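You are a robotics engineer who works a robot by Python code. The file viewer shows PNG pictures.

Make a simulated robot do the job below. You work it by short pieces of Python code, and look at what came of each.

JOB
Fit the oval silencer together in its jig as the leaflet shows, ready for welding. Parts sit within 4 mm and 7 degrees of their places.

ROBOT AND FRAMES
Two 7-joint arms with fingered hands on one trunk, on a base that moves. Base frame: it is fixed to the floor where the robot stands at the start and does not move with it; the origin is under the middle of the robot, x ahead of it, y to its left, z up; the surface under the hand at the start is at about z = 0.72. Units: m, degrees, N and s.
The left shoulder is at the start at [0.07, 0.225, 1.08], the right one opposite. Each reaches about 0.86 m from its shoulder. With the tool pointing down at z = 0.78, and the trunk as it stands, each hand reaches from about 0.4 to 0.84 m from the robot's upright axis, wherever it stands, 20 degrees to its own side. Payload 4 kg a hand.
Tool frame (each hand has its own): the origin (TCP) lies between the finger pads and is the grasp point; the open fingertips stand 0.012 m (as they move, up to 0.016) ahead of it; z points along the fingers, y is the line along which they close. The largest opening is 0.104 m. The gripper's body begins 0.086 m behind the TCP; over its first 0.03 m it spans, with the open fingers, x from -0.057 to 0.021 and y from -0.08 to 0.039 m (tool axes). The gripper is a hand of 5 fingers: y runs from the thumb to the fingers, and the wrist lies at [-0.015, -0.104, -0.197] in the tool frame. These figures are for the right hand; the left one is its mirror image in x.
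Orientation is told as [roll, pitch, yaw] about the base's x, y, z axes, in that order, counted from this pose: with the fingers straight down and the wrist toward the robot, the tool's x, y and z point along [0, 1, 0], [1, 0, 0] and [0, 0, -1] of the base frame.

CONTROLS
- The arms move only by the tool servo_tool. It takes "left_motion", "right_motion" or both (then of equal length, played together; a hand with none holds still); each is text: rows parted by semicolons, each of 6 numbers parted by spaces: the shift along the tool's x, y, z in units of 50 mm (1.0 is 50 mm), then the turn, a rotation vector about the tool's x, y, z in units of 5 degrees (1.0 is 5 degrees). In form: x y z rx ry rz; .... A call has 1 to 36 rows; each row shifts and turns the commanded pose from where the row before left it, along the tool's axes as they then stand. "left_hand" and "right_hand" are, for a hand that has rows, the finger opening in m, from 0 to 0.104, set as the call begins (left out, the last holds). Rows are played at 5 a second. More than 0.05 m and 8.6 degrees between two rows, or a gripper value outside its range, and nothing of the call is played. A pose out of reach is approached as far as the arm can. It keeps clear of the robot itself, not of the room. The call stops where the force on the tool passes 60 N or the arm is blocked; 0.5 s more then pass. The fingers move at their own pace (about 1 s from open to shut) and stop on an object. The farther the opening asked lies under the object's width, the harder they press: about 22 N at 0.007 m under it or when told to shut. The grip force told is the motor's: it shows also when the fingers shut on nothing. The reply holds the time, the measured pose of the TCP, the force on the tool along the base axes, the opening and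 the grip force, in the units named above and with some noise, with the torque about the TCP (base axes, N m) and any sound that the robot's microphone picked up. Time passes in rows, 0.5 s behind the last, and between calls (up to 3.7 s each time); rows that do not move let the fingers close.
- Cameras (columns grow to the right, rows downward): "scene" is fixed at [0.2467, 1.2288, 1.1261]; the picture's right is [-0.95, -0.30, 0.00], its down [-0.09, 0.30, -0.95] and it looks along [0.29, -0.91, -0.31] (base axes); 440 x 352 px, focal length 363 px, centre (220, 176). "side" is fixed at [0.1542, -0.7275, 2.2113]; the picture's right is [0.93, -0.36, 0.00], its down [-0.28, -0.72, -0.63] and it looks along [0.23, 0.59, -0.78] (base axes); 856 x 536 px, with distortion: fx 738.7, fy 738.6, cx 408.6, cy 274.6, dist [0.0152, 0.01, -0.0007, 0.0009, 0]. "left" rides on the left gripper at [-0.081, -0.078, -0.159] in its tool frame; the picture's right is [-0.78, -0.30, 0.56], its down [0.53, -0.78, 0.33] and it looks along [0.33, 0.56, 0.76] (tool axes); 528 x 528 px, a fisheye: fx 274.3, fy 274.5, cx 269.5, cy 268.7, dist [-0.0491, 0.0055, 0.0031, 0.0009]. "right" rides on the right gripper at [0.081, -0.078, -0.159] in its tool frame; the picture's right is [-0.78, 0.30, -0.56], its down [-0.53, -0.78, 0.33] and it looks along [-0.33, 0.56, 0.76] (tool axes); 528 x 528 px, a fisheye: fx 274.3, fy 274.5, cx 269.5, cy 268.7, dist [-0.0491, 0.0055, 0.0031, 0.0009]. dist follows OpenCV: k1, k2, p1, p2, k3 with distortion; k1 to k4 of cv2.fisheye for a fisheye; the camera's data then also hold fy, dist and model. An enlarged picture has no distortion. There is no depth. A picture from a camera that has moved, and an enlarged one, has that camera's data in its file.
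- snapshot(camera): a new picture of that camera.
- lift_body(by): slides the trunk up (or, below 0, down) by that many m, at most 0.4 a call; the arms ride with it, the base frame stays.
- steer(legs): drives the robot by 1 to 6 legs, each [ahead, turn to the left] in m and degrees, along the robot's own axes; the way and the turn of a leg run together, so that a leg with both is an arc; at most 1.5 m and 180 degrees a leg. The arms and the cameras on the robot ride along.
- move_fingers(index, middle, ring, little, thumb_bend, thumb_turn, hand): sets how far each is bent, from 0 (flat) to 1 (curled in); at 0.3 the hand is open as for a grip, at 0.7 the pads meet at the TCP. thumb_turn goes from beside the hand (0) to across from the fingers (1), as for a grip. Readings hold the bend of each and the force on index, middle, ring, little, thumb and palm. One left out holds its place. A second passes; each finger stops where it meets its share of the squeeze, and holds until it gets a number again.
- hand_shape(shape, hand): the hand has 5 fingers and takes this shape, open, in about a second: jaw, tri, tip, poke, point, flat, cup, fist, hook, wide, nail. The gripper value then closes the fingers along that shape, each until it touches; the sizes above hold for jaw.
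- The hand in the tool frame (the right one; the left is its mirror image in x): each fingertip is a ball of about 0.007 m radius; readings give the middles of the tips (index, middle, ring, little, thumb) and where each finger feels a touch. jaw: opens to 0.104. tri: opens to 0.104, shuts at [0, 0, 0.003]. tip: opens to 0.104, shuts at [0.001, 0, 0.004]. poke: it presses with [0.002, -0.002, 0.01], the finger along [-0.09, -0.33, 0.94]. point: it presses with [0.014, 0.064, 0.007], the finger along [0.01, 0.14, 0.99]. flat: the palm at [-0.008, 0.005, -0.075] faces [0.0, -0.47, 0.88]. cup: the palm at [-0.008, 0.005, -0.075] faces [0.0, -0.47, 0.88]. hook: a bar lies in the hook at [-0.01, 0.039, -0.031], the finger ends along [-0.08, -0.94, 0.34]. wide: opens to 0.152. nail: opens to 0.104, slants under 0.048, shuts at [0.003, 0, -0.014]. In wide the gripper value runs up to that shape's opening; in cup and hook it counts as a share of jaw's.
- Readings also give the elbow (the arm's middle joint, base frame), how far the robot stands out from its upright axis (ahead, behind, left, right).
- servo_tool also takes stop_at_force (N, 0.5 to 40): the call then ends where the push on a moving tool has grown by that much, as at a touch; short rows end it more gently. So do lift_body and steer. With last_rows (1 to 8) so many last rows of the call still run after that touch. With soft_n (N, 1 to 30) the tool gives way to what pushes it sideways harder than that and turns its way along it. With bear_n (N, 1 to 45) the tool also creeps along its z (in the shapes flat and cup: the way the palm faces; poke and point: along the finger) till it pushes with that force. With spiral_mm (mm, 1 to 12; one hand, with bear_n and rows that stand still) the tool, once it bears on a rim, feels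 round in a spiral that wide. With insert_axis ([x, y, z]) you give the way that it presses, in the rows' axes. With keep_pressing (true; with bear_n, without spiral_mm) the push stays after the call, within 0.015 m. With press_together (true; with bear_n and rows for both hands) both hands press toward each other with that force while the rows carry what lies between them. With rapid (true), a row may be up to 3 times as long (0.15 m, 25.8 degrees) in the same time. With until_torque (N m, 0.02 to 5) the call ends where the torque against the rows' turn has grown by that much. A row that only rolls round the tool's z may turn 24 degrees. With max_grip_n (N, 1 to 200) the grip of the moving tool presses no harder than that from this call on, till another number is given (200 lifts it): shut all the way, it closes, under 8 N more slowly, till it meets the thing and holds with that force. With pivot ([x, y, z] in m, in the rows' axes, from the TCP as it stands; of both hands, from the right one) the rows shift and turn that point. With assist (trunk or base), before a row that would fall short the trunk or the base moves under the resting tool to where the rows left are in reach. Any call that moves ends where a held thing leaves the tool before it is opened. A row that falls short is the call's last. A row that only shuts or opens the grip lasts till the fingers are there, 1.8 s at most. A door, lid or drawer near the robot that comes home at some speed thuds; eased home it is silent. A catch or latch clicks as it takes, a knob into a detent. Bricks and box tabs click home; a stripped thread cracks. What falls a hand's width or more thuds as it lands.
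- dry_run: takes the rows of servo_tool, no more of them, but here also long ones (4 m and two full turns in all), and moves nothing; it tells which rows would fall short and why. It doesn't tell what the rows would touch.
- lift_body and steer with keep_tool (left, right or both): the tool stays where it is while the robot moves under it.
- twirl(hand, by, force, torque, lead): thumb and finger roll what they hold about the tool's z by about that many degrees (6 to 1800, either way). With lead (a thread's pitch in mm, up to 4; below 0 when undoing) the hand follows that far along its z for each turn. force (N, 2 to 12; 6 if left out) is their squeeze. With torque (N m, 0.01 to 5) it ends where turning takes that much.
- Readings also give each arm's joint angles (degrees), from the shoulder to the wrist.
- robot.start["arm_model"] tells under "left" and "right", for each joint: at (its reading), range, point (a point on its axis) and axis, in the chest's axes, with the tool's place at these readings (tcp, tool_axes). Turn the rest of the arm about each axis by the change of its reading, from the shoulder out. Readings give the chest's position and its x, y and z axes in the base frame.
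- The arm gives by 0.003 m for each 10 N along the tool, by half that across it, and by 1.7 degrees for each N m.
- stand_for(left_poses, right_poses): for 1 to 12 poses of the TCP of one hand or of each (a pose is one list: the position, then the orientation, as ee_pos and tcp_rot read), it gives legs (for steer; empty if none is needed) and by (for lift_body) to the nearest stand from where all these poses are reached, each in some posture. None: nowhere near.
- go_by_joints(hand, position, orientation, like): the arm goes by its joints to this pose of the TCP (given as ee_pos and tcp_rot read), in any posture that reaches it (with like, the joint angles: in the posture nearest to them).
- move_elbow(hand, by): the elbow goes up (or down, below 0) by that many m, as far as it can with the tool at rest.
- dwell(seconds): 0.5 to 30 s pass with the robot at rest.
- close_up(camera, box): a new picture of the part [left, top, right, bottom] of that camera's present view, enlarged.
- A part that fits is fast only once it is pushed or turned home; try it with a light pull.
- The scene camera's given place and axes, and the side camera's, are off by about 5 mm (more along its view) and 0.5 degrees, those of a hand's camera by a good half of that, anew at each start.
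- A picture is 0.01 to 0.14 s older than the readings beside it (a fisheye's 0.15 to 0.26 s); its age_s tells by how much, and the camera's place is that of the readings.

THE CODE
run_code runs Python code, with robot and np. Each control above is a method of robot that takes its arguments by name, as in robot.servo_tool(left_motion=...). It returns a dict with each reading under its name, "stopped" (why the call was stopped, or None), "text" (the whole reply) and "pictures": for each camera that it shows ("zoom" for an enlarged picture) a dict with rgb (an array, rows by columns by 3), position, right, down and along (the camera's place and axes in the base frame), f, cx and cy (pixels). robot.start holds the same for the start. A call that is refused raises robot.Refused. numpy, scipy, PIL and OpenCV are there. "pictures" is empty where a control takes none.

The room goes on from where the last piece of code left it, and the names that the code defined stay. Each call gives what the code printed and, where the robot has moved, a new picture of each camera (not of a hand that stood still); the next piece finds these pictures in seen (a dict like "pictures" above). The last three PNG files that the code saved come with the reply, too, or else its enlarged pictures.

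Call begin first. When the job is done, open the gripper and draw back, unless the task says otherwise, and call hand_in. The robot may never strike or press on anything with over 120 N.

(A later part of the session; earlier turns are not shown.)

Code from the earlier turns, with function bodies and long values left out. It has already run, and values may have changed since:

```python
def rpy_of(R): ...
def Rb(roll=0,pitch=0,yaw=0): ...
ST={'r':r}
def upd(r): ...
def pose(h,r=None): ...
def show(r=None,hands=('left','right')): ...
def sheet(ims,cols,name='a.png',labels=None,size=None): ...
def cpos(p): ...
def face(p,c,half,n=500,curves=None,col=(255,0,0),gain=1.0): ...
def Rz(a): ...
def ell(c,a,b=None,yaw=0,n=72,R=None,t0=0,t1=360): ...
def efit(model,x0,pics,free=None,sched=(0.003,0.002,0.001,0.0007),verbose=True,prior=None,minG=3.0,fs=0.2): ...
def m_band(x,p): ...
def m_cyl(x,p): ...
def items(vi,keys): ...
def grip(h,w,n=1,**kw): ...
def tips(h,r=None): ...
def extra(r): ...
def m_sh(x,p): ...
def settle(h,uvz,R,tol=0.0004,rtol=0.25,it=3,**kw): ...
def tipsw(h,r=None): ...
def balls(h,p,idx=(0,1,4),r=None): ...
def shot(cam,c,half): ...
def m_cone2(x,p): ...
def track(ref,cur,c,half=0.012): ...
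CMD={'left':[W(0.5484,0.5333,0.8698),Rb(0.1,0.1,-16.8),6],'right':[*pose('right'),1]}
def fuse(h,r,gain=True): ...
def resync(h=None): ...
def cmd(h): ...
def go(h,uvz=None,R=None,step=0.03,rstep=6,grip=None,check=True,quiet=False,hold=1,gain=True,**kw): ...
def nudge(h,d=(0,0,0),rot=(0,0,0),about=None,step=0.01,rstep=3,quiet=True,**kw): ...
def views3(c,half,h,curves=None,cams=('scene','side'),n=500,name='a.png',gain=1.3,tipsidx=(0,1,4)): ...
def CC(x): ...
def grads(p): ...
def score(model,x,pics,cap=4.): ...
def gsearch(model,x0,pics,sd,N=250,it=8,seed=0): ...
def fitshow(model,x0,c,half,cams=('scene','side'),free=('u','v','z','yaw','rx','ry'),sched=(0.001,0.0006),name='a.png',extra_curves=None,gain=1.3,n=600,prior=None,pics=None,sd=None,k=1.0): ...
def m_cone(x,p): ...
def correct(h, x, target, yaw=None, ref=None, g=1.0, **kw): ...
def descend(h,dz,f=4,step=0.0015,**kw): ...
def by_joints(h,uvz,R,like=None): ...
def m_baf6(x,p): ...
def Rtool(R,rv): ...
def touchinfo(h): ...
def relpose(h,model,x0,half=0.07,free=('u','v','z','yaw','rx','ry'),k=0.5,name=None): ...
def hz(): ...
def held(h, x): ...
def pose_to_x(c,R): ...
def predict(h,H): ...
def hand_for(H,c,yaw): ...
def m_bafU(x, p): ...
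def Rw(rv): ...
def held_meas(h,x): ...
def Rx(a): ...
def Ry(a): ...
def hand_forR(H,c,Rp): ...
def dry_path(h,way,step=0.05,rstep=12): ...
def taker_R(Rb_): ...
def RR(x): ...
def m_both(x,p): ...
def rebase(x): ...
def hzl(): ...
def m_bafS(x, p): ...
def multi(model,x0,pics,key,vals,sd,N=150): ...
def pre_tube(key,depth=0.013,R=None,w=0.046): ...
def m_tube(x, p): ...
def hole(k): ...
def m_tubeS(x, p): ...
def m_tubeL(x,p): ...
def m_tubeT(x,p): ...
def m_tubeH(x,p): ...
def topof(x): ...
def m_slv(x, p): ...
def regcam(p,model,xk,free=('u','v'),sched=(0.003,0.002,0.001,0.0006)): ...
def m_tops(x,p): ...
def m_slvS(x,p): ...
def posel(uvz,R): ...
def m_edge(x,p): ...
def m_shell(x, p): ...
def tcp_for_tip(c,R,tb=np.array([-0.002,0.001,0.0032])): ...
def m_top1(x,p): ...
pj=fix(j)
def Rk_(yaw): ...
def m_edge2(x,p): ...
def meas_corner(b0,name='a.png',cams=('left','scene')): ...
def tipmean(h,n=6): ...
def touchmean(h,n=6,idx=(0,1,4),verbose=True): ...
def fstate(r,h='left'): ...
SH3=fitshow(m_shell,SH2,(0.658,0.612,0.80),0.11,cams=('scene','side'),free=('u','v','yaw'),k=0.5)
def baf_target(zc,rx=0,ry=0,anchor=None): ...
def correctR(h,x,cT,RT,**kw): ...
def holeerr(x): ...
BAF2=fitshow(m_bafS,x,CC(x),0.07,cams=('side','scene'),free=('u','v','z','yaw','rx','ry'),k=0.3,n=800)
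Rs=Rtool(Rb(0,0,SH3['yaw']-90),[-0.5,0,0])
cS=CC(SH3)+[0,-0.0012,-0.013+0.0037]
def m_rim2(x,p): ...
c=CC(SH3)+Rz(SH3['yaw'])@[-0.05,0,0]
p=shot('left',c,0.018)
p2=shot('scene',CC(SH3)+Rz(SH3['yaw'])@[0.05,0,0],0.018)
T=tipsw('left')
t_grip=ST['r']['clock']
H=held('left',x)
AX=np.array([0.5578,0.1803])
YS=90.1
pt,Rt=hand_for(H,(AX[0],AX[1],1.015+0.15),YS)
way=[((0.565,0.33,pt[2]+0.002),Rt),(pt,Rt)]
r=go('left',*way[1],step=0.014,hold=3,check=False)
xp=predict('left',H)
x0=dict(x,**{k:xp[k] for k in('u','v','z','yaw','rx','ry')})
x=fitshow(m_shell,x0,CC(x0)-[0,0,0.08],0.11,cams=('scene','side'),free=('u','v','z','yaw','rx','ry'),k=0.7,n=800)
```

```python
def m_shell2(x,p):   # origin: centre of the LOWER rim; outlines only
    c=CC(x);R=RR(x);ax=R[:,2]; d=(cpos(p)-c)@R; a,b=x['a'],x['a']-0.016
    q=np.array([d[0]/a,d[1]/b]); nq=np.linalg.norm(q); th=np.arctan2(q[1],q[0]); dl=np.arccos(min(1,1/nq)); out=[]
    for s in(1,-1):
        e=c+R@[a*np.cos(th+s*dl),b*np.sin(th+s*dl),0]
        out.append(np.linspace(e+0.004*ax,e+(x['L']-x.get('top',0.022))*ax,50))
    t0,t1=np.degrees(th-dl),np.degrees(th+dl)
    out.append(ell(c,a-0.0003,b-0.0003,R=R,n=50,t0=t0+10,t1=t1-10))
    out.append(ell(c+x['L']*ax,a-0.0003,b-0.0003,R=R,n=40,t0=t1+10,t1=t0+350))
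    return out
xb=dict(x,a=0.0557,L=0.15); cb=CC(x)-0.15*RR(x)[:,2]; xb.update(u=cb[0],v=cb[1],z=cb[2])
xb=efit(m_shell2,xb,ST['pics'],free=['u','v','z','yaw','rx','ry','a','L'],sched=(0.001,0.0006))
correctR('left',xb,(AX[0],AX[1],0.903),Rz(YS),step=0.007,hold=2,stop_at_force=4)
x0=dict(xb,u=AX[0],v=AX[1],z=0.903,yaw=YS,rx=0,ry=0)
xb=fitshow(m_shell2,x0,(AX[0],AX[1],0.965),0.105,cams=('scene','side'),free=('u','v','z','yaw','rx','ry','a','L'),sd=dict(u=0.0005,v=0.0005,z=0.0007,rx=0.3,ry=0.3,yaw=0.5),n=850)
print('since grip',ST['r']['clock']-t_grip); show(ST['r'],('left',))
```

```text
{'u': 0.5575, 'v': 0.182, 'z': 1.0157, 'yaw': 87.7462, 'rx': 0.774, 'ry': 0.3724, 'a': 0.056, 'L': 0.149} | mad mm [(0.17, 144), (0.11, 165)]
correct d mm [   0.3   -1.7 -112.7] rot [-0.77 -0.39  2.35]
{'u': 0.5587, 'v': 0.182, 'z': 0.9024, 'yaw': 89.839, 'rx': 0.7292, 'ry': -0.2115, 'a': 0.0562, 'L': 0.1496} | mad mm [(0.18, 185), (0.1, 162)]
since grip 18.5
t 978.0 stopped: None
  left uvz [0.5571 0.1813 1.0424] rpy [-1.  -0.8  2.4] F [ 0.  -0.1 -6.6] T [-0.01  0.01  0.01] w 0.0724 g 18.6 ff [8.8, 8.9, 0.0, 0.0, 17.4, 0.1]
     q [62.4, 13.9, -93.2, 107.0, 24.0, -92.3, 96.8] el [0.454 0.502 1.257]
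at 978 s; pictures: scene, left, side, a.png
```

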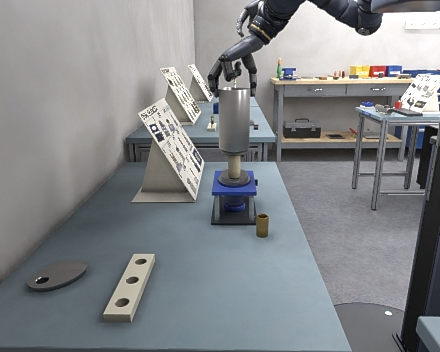

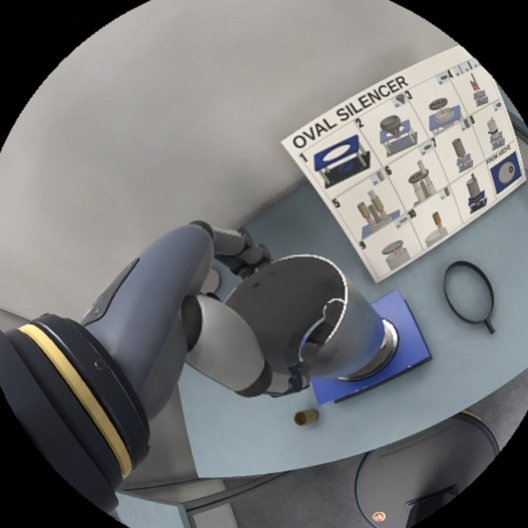

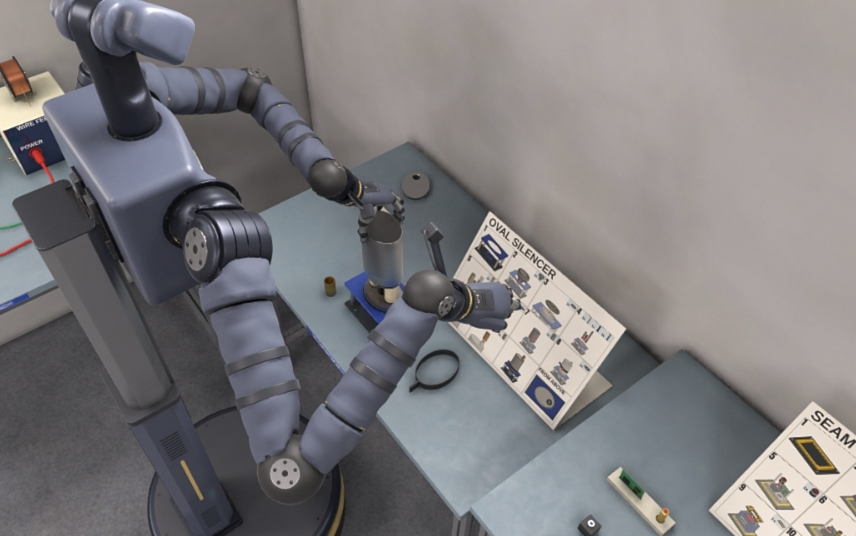

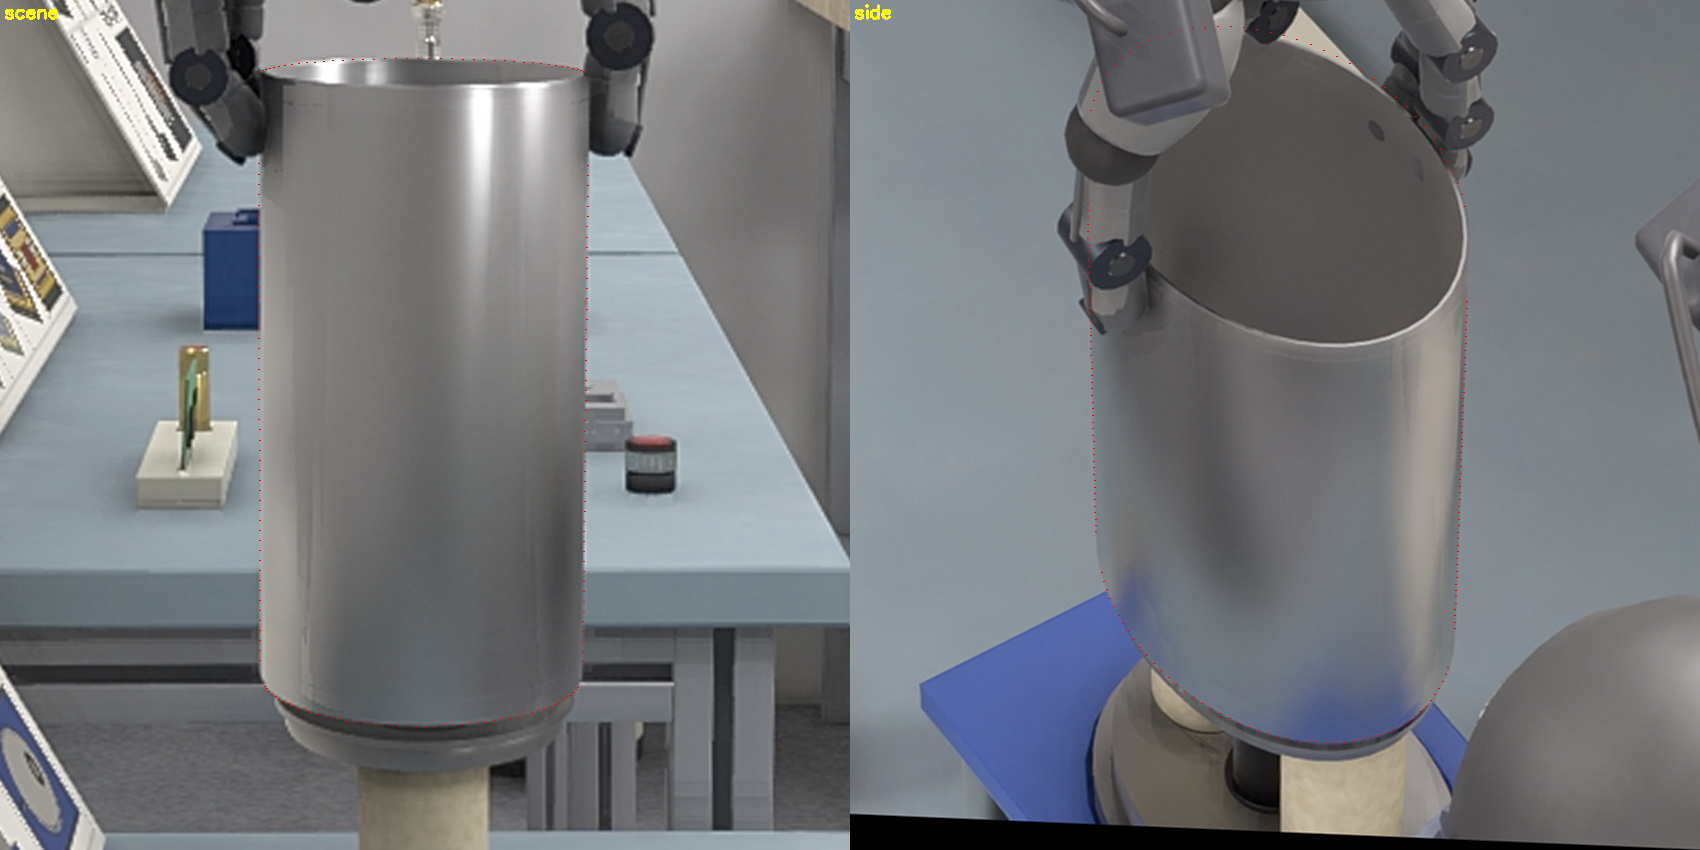

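```python
from scipy.ndimage import map_coordinates, gaussian_filter
from scipy.optimize import least_squares
def ridge_pts(p,c,R,a,b,w=0.0025,n=120,minc=8):
    G=gaussian_filter(p['rgb'].astype(float).mean(2),0.7); th=np.linspace(0,2*np.pi,n,endpoint=False); out=[]
    s=np.linspace(-w,w,51)
    for t_ in th:
        e=np.array([a*np.cos(t_),b*np.sin(t_),0]); nn=np.array([np.cos(t_)/a,np.sin(t_)/b,0]); nn/=np.linalg.norm(nn)
        X=c+(e[None]+s[:,None]*nn)@R.T; uv=pj(p,X)
        if uv.min()<2 or uv[:,0].max()>G.shape[1]-3 or uv[:,1].max()>G.shape[0]-3: continue
        g_=map_coordinates(G,[uv[:,1],uv[:,0]],order=1); i=g_.argmax()
        if i<9 or i>41: continue
        con=g_[i]-max(g_[max(i-12,0)],g_[min(i+12,50)])
        if con>minc: out.append(e+s[i]*nn)
    return np.array(out)
def ellfit(E,a,b,freeab=False):
    def res(q):
        Rr=Rz(q[2])[:2,:2]; Y=(E[:,:2]-q[:2]/1000)@Rr; aa=a+(q[3]/1000 if freeab else 0); bb=b+(q[3]/1000 if freeab else 0)
        f_=np.hypot(Y[:,0]/aa,Y[:,1]/bb); gr=np.hypot(Y[:,0]/aa**2,Y[:,1]/bb**2)/f_
        return np.r_[(f_-1)/gr*1000,q[3]*0.01]
    s=least_squares(res,np.zeros(4),loss='soft_l1',f_scale=0.15); J=s.jac; cov=np.linalg.pinv(J.T@J)*np.median(np.abs(s.fun))**2*2.2
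    return s.x,np.sqrt(np.diag(cov)),np.median(np.abs(s.fun))
def shell_rim(xb,cams=('side','left'),name='a.png'):
    R=RR(xb); c=CC(xb)+0.1496*R[:,2]; ims=[]; out=[]
    for cam in cams:
        p=shot(cam,c,0.065); E=ridge_pts(p,c,R,0.055,0.039); q,sd,m_=ellfit(E,0.055,0.039)
        print(cam,len(E),'shift(part) mm',np.round(q[:2],2),'yaw',round(xb['yaw']+q[2],2),'+-',round(sd[2],2),'mad',round(m_,2)); out.append(xb['yaw']+q[2])
        ims.append(face(p,c,0.062,800,[c+E@R.T],gain=1.3))
    sheet(ims,len(ims),name,list(cams)); return out
ys=shell_rim(xb)
```

```text
side 51 shift(part) mm [-0.76  0.61] yaw 89.96 +- 0.17 mad 0.08
left 59 shift(part) mm [-0.69  0.59] yaw 90.44 +- 0.07 mad 0.06
at 978 s; pictures: a.png
```

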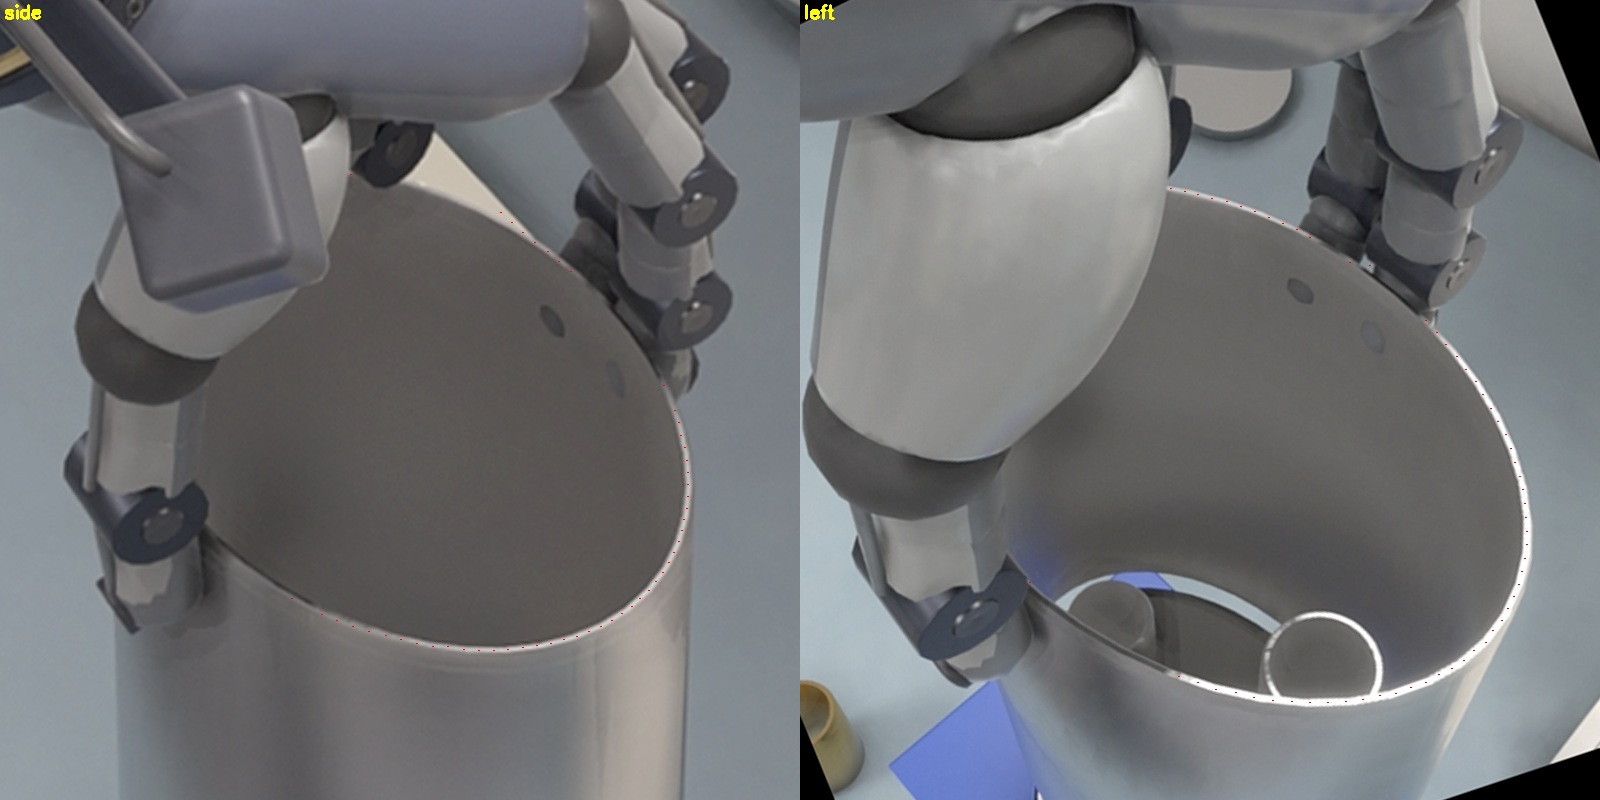

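```python
xb=efit(m_shell2,dict(xb,yaw=90.15,a=0.0561,L=0.149),ST['pics'],free=['u','v','z','rx','ry','L'],sched=(0.001,0.0006))
correctR('left',xb,(AX[0],AX[1],0.9005),Rz(YS),step=0.004,hold=2)
x0=dict(xb,u=AX[0],v=AX[1],z=0.9005,yaw=YS,rx=0,ry=0)
pics=[shot(c_,(AX[0],AX[1],0.975),0.105) for c_ in('scene','side')]+[shot(c_,(AX[0],AX[1],0.90),0.065) for c_ in('scene','side')]
xb=efit(m_shell2,x0,pics,free=['u','v','z','rx','ry'],sched=(0.0015,0.001,0.0006))
sheet([face(p,(AX[0],AX[1],0.90),0.058,850,m_shell2(xb,p)+m_bafS(BAF2,p)[-1:],gain=1.3) for p in pics[2:]],2,'a.png')
print('since grip',ST['r']['clock']-t_grip)
```

```text
{'u': 0.5586, 'v': 0.182, 'z': 0.9024, 'rx': 0.7235, 'ry': -0.2095, 'L': 0.1496} | mad mm [(0.18, 185), (0.1, 163)]
correct d mm [-0.8 -1.7 -1.9] rot [-0.72  0.21 -0.05]
{'u': 0.5574, 'v': 0.1814, 'z': 0.901, 'rx': 0.0864, 'ry': 0.072} | mad mm [(0.15, 185), (0.1, 159), (0.11, 108), (0.09, 150)]
since grip 19.200000000000045
at 979 s; pictures: scene, side, a.png
```

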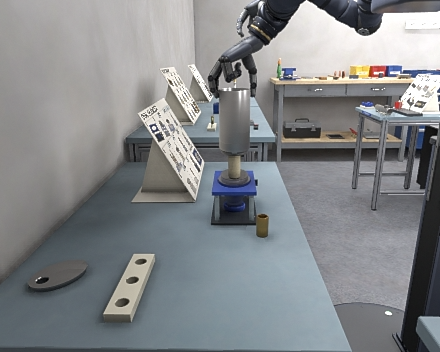

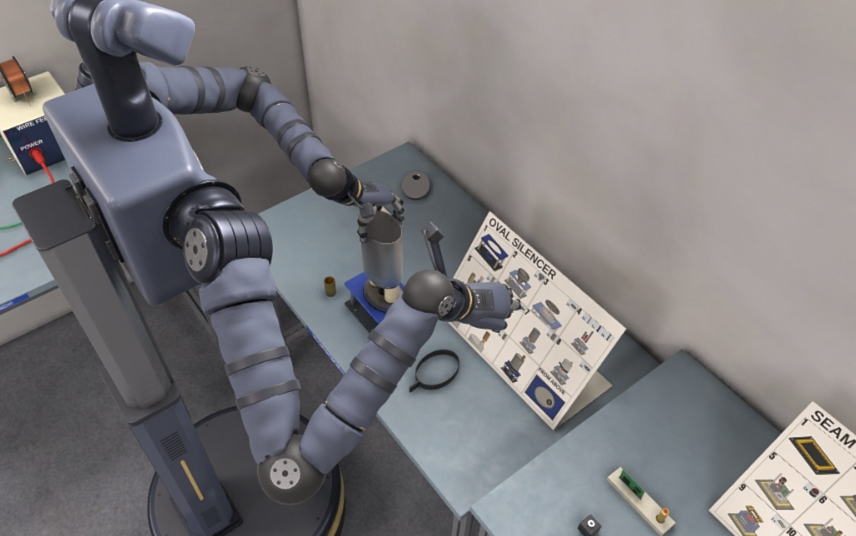

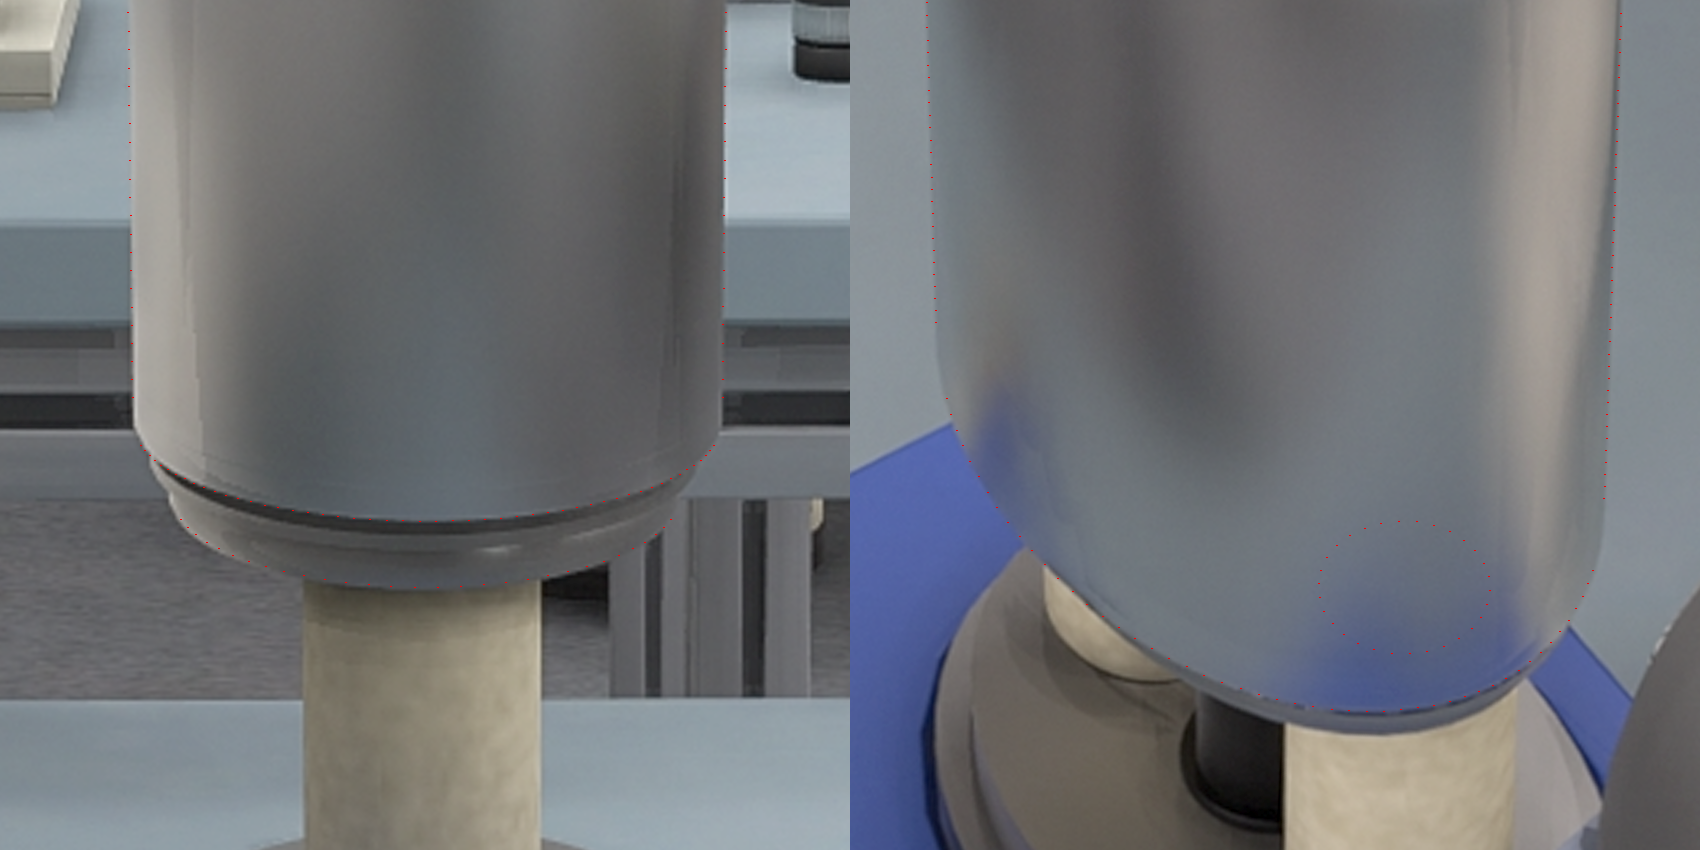

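```python
def fit_shell(x0,zc=None):
    zc=x0['z']
    pics=[shot(c_,(AX[0],AX[1],zc+0.075),0.105) for c_ in('scene','side')]+[shot(c_,(AX[0],AX[1],zc),0.065) for c_ in('scene','side')]
    xb=efit(m_shell2,x0,pics,free=['u','v','z','rx','ry'],sched=(0.0015,0.001,0.0006))
    sheet([face(p,(AX[0],AX[1],zc),0.058,750,m_shell2(xb,p),gain=1.3) for p in pics[2:]],2,'a.png'); return xb
nudge('left',(0.0003,-0.0010,0),hold=3)
xb=fit_shell(dict(xb,u=0.5577,v=0.1804))
e=CC(xb)[:2]-CC(BAF2)[:2]; print(e*1000)
if np.abs(e).max()>0.0003: nudge('left',(-e[0],-e[1],0),hold=2)
z0=cmd('left')[0][2]
r=nudge('left',(0,0,-0.010),step=0.001,hold=1,stop_at_force=2); show(r,('left',)); print(z0-cmd('left')[0][2])
xb=fit_shell(dict(xb,z=xb['z']-(z0-cmd('left')[0][2])))
```

```text
{'u': 0.558, 'v': 0.1799, 'z': 0.9003, 'rx': 0.0352, 'ry': 0.0727} | mad mm [(0.15, 187), (0.1, 158), (0.1, 104), (0.09, 148)]
[ 0.2819 -0.4002]
t 982.9 stopped: None
  left uvz [0.5583 0.1795 1.0312] rpy [-1.8 -0.3  2.3] F [ 0.6  0.3 -6.9] T [ 0.04 -0.   -0.02] w 0.0724 g 18.8 ff [8.6, 8.9, 0.0, 0.1, 17.4, 0.1]
     q [61.8, 14.1, -94.1, 106.0, 23.3, -90.3, 97.4] el [0.454 0.506 1.254]
0.010000000000000453
{'u': 0.5582, 'v': 0.18, 'z': 0.8905, 'rx': 0.2129, 'ry': 0.1021} | mad mm [(0.15, 185), (0.09, 162), (0.11, 105), (0.09, 148)]
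at 983 s; pictures: scene, left, side, a.png
```

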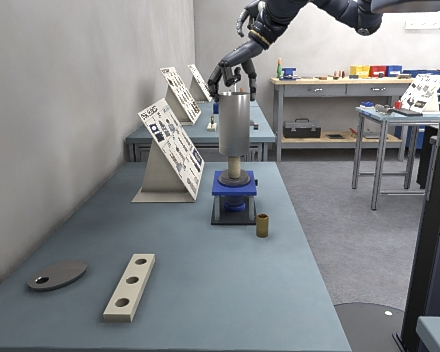

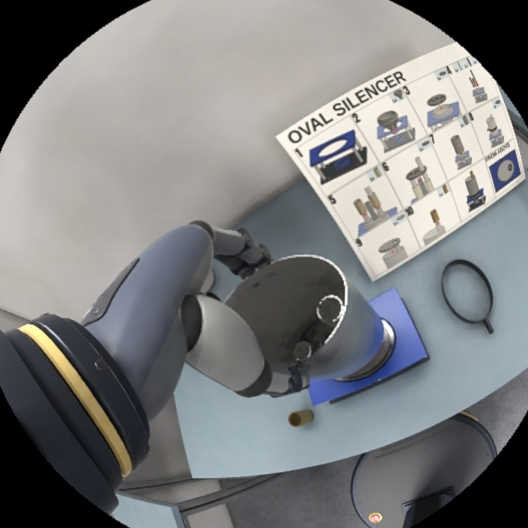

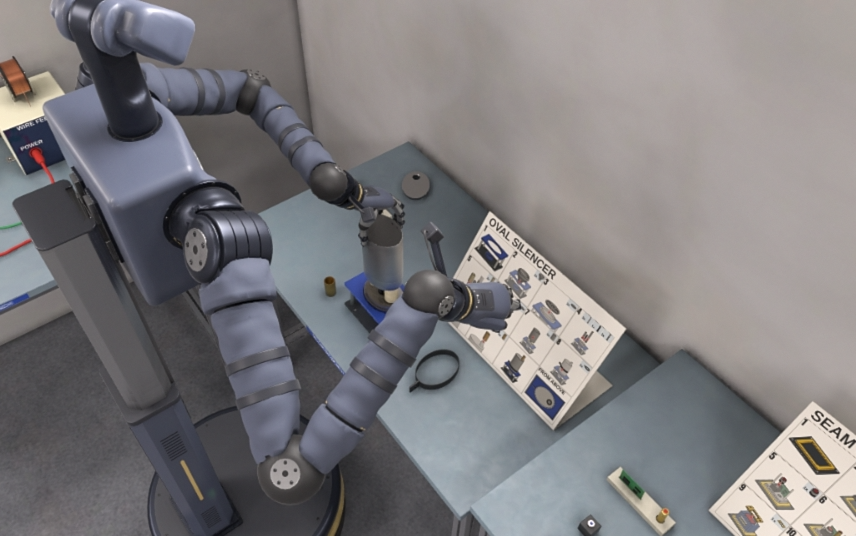

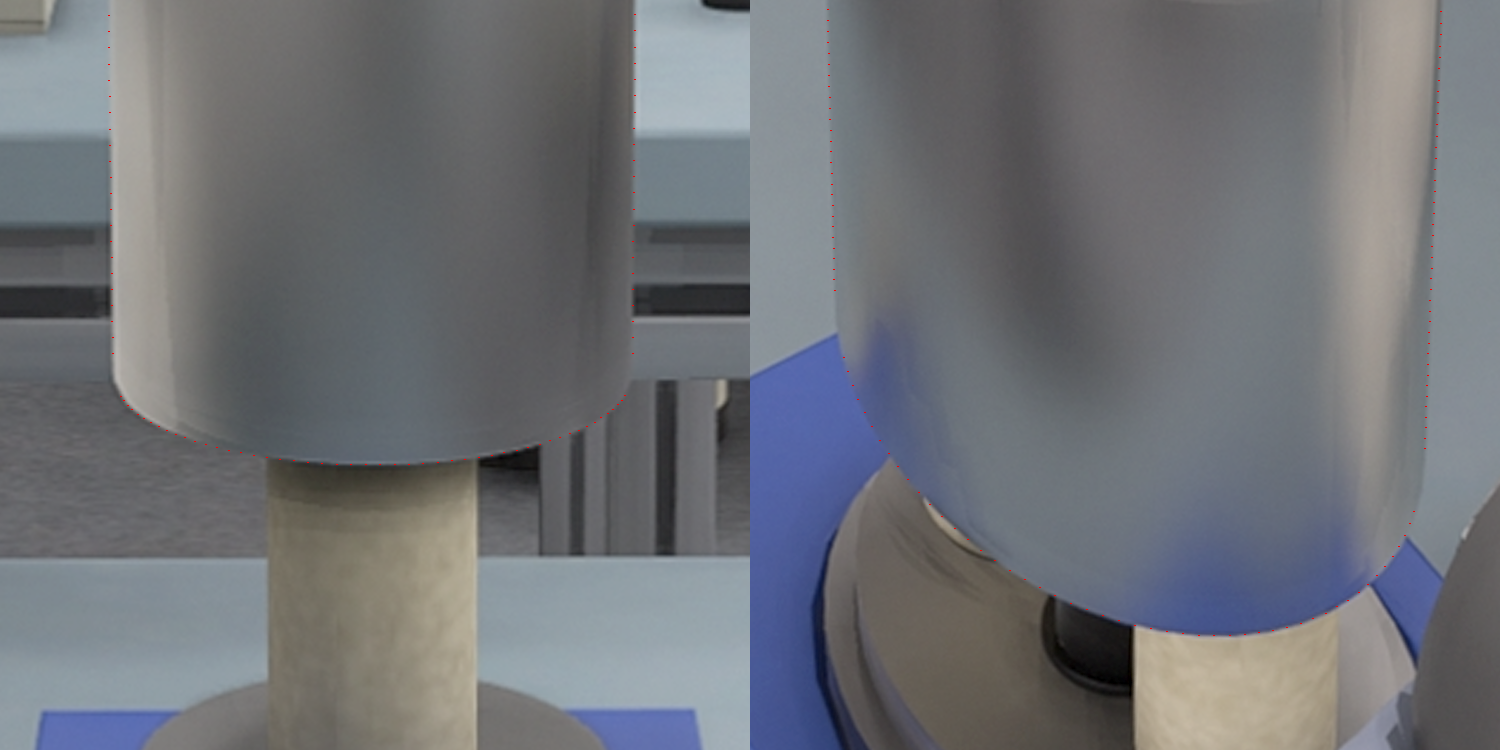

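```python
z0=cmd('left')[0][2]
r=nudge('left',(-0.0001,0.0003,-0.0605),rot=(-0.15,-0.05,0.25),about=CC(xb),step=0.004,hold=2,stop_at_force=2.5); show(r,('left',)); print(z0-cmd('left')[0][2])
xb=fit_shell(dict(xb,z=xb['z']-(z0-cmd('left')[0][2]),yaw=90.35))
print('since grip',ST['r']['clock']-t_grip)
```

```text
t 986.7 stopped: None
  left uvz [0.5578 0.1806 0.9699] rpy [-1.8 -0.3  2.3] F [ 0.3  0.1 -6.9] T [-0.01  0.01 -0.01] w 0.0723 g 19.2 ff [8.8, 8.8, 0.0, 0.0, 17.5, 0.0]
     q [56.8, 13.3, -97.8, 99.0, 17.6, -83.6, 99.0] el [0.436 0.503 1.222]
0.06050158337809031
{'u': 0.5579, 'v': 0.1802, 'z': 0.8293, 'rx': 0.2128, 'ry': 0.029} | mad mm [(0.16, 178), (0.11, 141), (0.1, 114), (0.18, 126)]
since grip 27.200000000000045
at 987 s; pictures: scene, left, side, a.png
```

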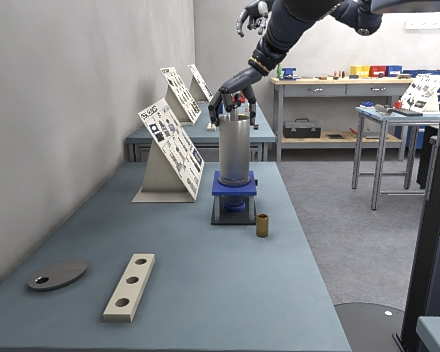

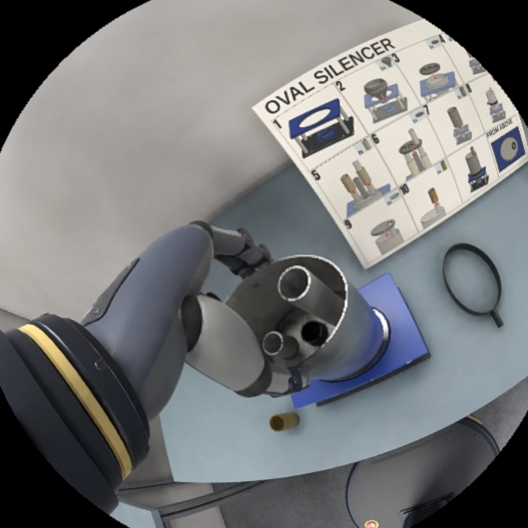

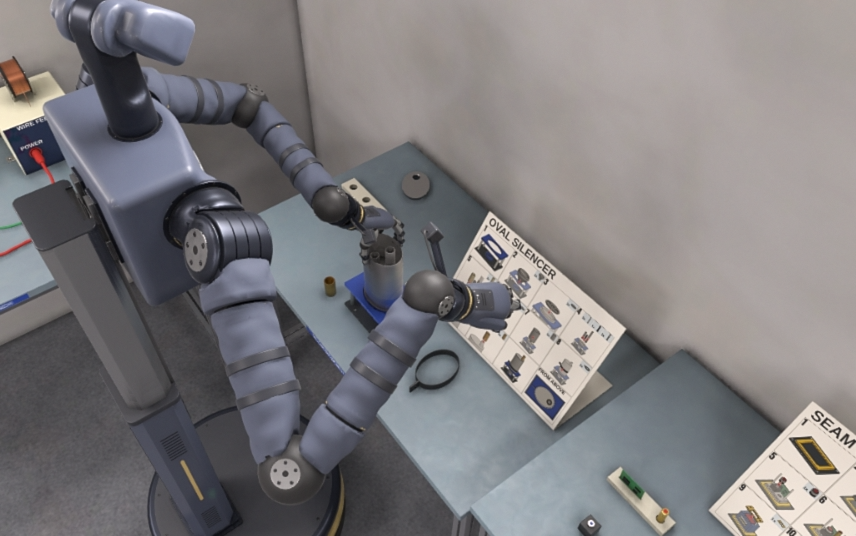

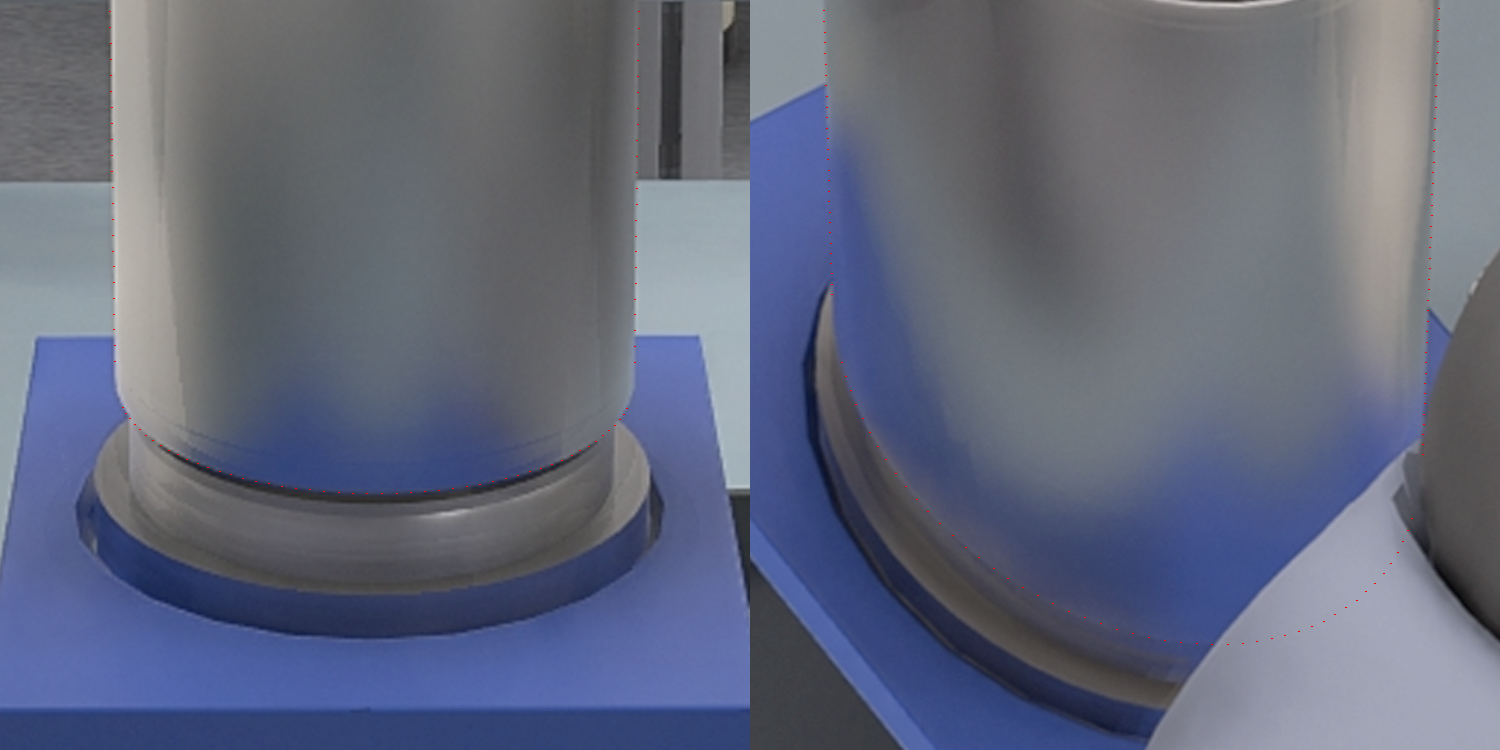

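```python
nudge('left',(0.0002,0.0002,0),hold=1)
z0=cmd('left')[0][2]
r=nudge('left',(0,0,-0.019),step=0.001,hold=0,stop_at_force=5); r=upd(robot.dwell(seconds=0.5)); show(r,('left',)); print(z0-cmd('left')[0][2])
xb=fit_shell(dict(xb,z=max(0.815,xb['z']-(z0-cmd('left')[0][2]))))
```

```text
>> stopped in row 19 (left hand): the force on the tool changed by as much as was asked; the commanded pose now lies on the row's line, as far along as the tool got
t 991.9 stopped: None
  left uvz [0.558  0.1805 0.9553] rpy [-1.8 -0.3  2.3] F [ 0.8  1.2 -3.9] T [-0.01 -0.02  0.02] w 0.0726 g 19.0 ff [9.0, 9.1, 0.1, 0.1, 17.4, 0.1]
     q [55.8, 13.0, -98.7, 97.0, 16.4, -81.8, 99.5] el [0.435 0.502 1.219]
0.016385890963211303
{'u': 0.5585, 'v': 0.1806, 'z': 0.8153, 'rx': 0.2357, 'ry': -0.0742} | mad mm [(0.16, 170), (0.1, 130), (0.12, 106), (0.1, 124)]
at 992 s; pictures: scene, left, side, a.png
```

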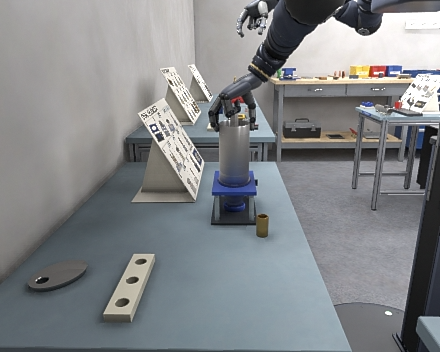

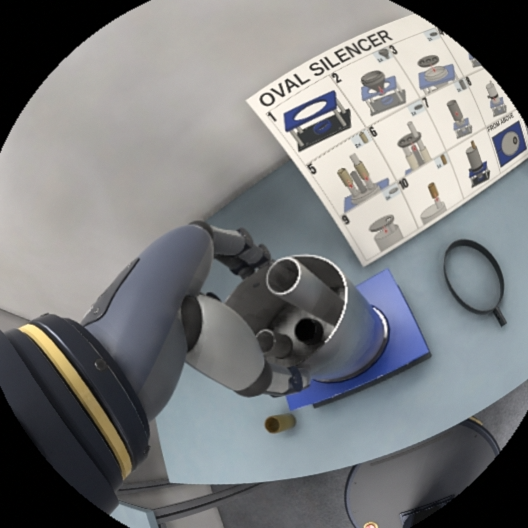

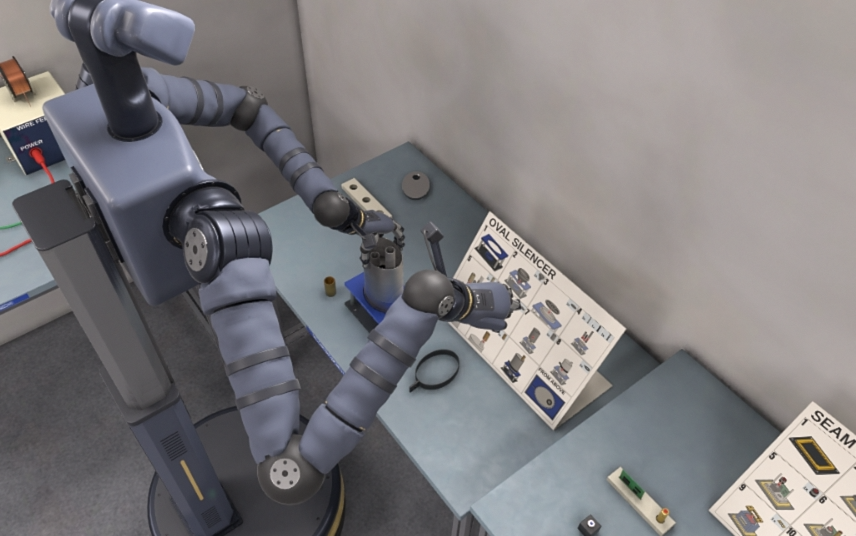

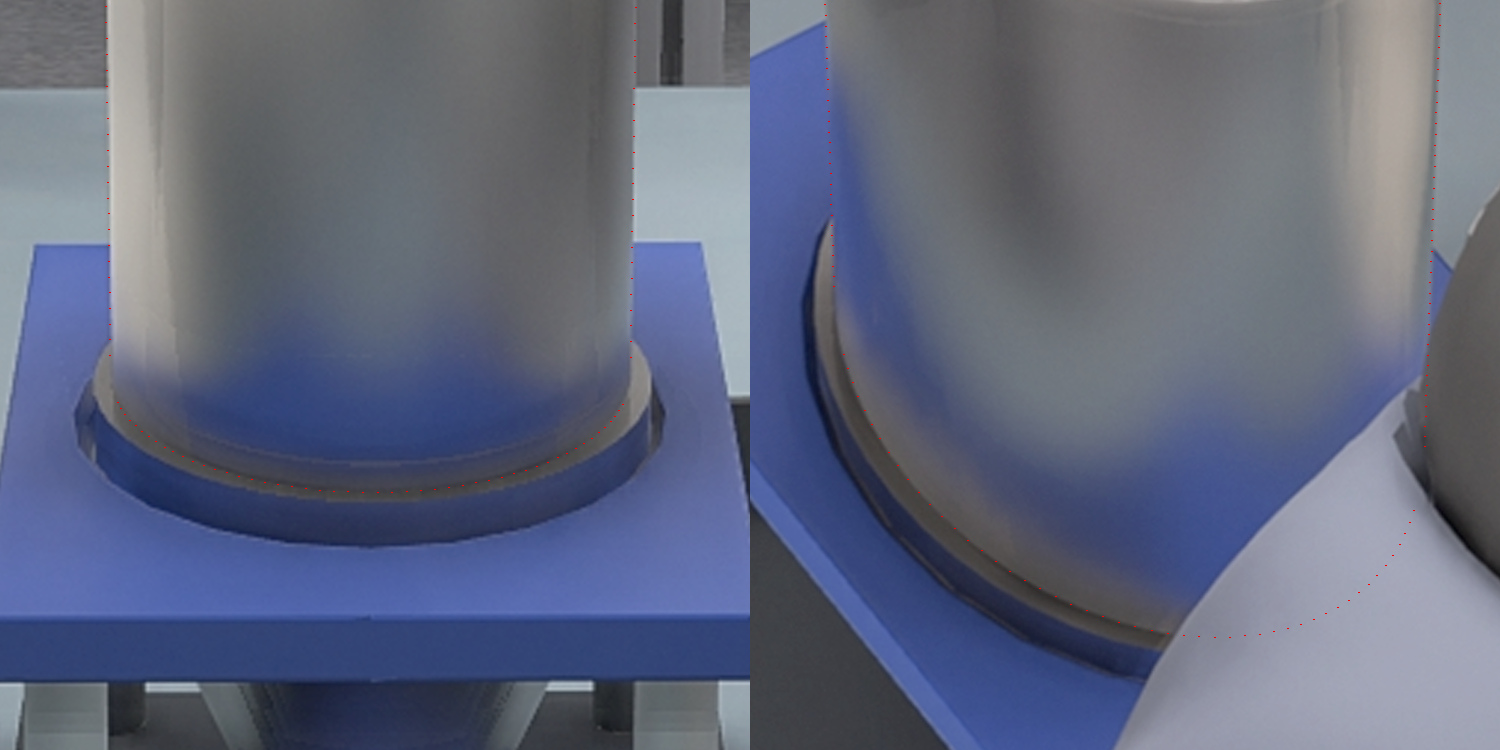

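```python
r=nudge('left',(0,0,-0.001),hold=2); show(r,('left',))
grip('left',0.102,5,max_grip_n=200)
nudge('left',(0,0.002,0.03),step=0.005,hold=0)
nudge('left',(0,0.03,0.05),step=0.012,hold=0)
r=go('left',(0.60,0.45,1.08),Rb(0,0,0),step=0.025)
r=upd(robot.lift_body(by=-0.13)); extra(r); resync(); show(r)
SHB=fit_shell(dict(xb,z=0.815))
ys=shell_rim(SHB,('side',),name='b.png')
```

```text
t 992.8 stopped: None
  left uvz [0.5583 0.1806 0.955 ] rpy [-1.8 -0.3  2.3] F [ 0.9  0.9 -2.6] T [ 0.04  0.05 -0.01] w 0.0725 g 19.1 ff [9.0, 9.2, 0.1, 0.0, 17.3, 0.1]
     q [55.7, 13.0, -98.7, 96.9, 16.4, -81.7, 99.4] el [0.434 0.503 1.22 ]
t 1005.8 stopped: None
  left uvz [0.5987 0.4511 1.0799] rpy [-0.4  0.   0.5] F [-0.1  0.7 -0.2] T [0.02 0.04 0.  ] w 0.0956 g 0.1 ff [0.1, 0.0, 0.0, 0.0, 0.0, 0.0]
     q [68.0, 61.0, -89.8, 120.7, 34.9, -64.5, 73.9] el [0.332 0.722 1.342]
t 1008.0 stopped: None
  left uvz [0.5976 0.4499 0.9514] rpy [-0.4 -0.1  0.6] F [-0.3 -0.6 -0.5] T [-0.01 -0.02  0.04] w 0.0956 g 0.0 ff [0.1, 0.0, 0.0, 0.0, 0.1, 0.0]
     q [69.9, 61.0, -91.8, 120.8, 35.2, -64.2, 74.7] el [0.338 0.727 1.213]
  right uvz [ 0.5008 -0.2001  1.0806] rpy [ 25.1   0.  -29.6] F [-0.7  0.5 -0.2] T [ 0.01  0.02 -0.03] w 0.0562 g 0.0 ff [0.0, 0.0, 0.0, 0.0, 0.0, 0.0]
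     q [-29.9, 54.4, 47.2, 131.2, 62.7, -75.3, 50.7] el [ 0.088 -0.28   1.115]
{'u': 0.5587, 'v': 0.1807, 'z': 0.8151, 'rx': 0.0901, 'ry': 0.0047} | mad mm [(0.15, 162), (0.1, 189), (0.11, 96), (0.1, 165)]
side 120 shift(part) mm [0.11 0.11] yaw 90.8 +- 0.06 mad 0.07
at 1010 s; pictures: scene, right, left, side, a.png, b.png
```

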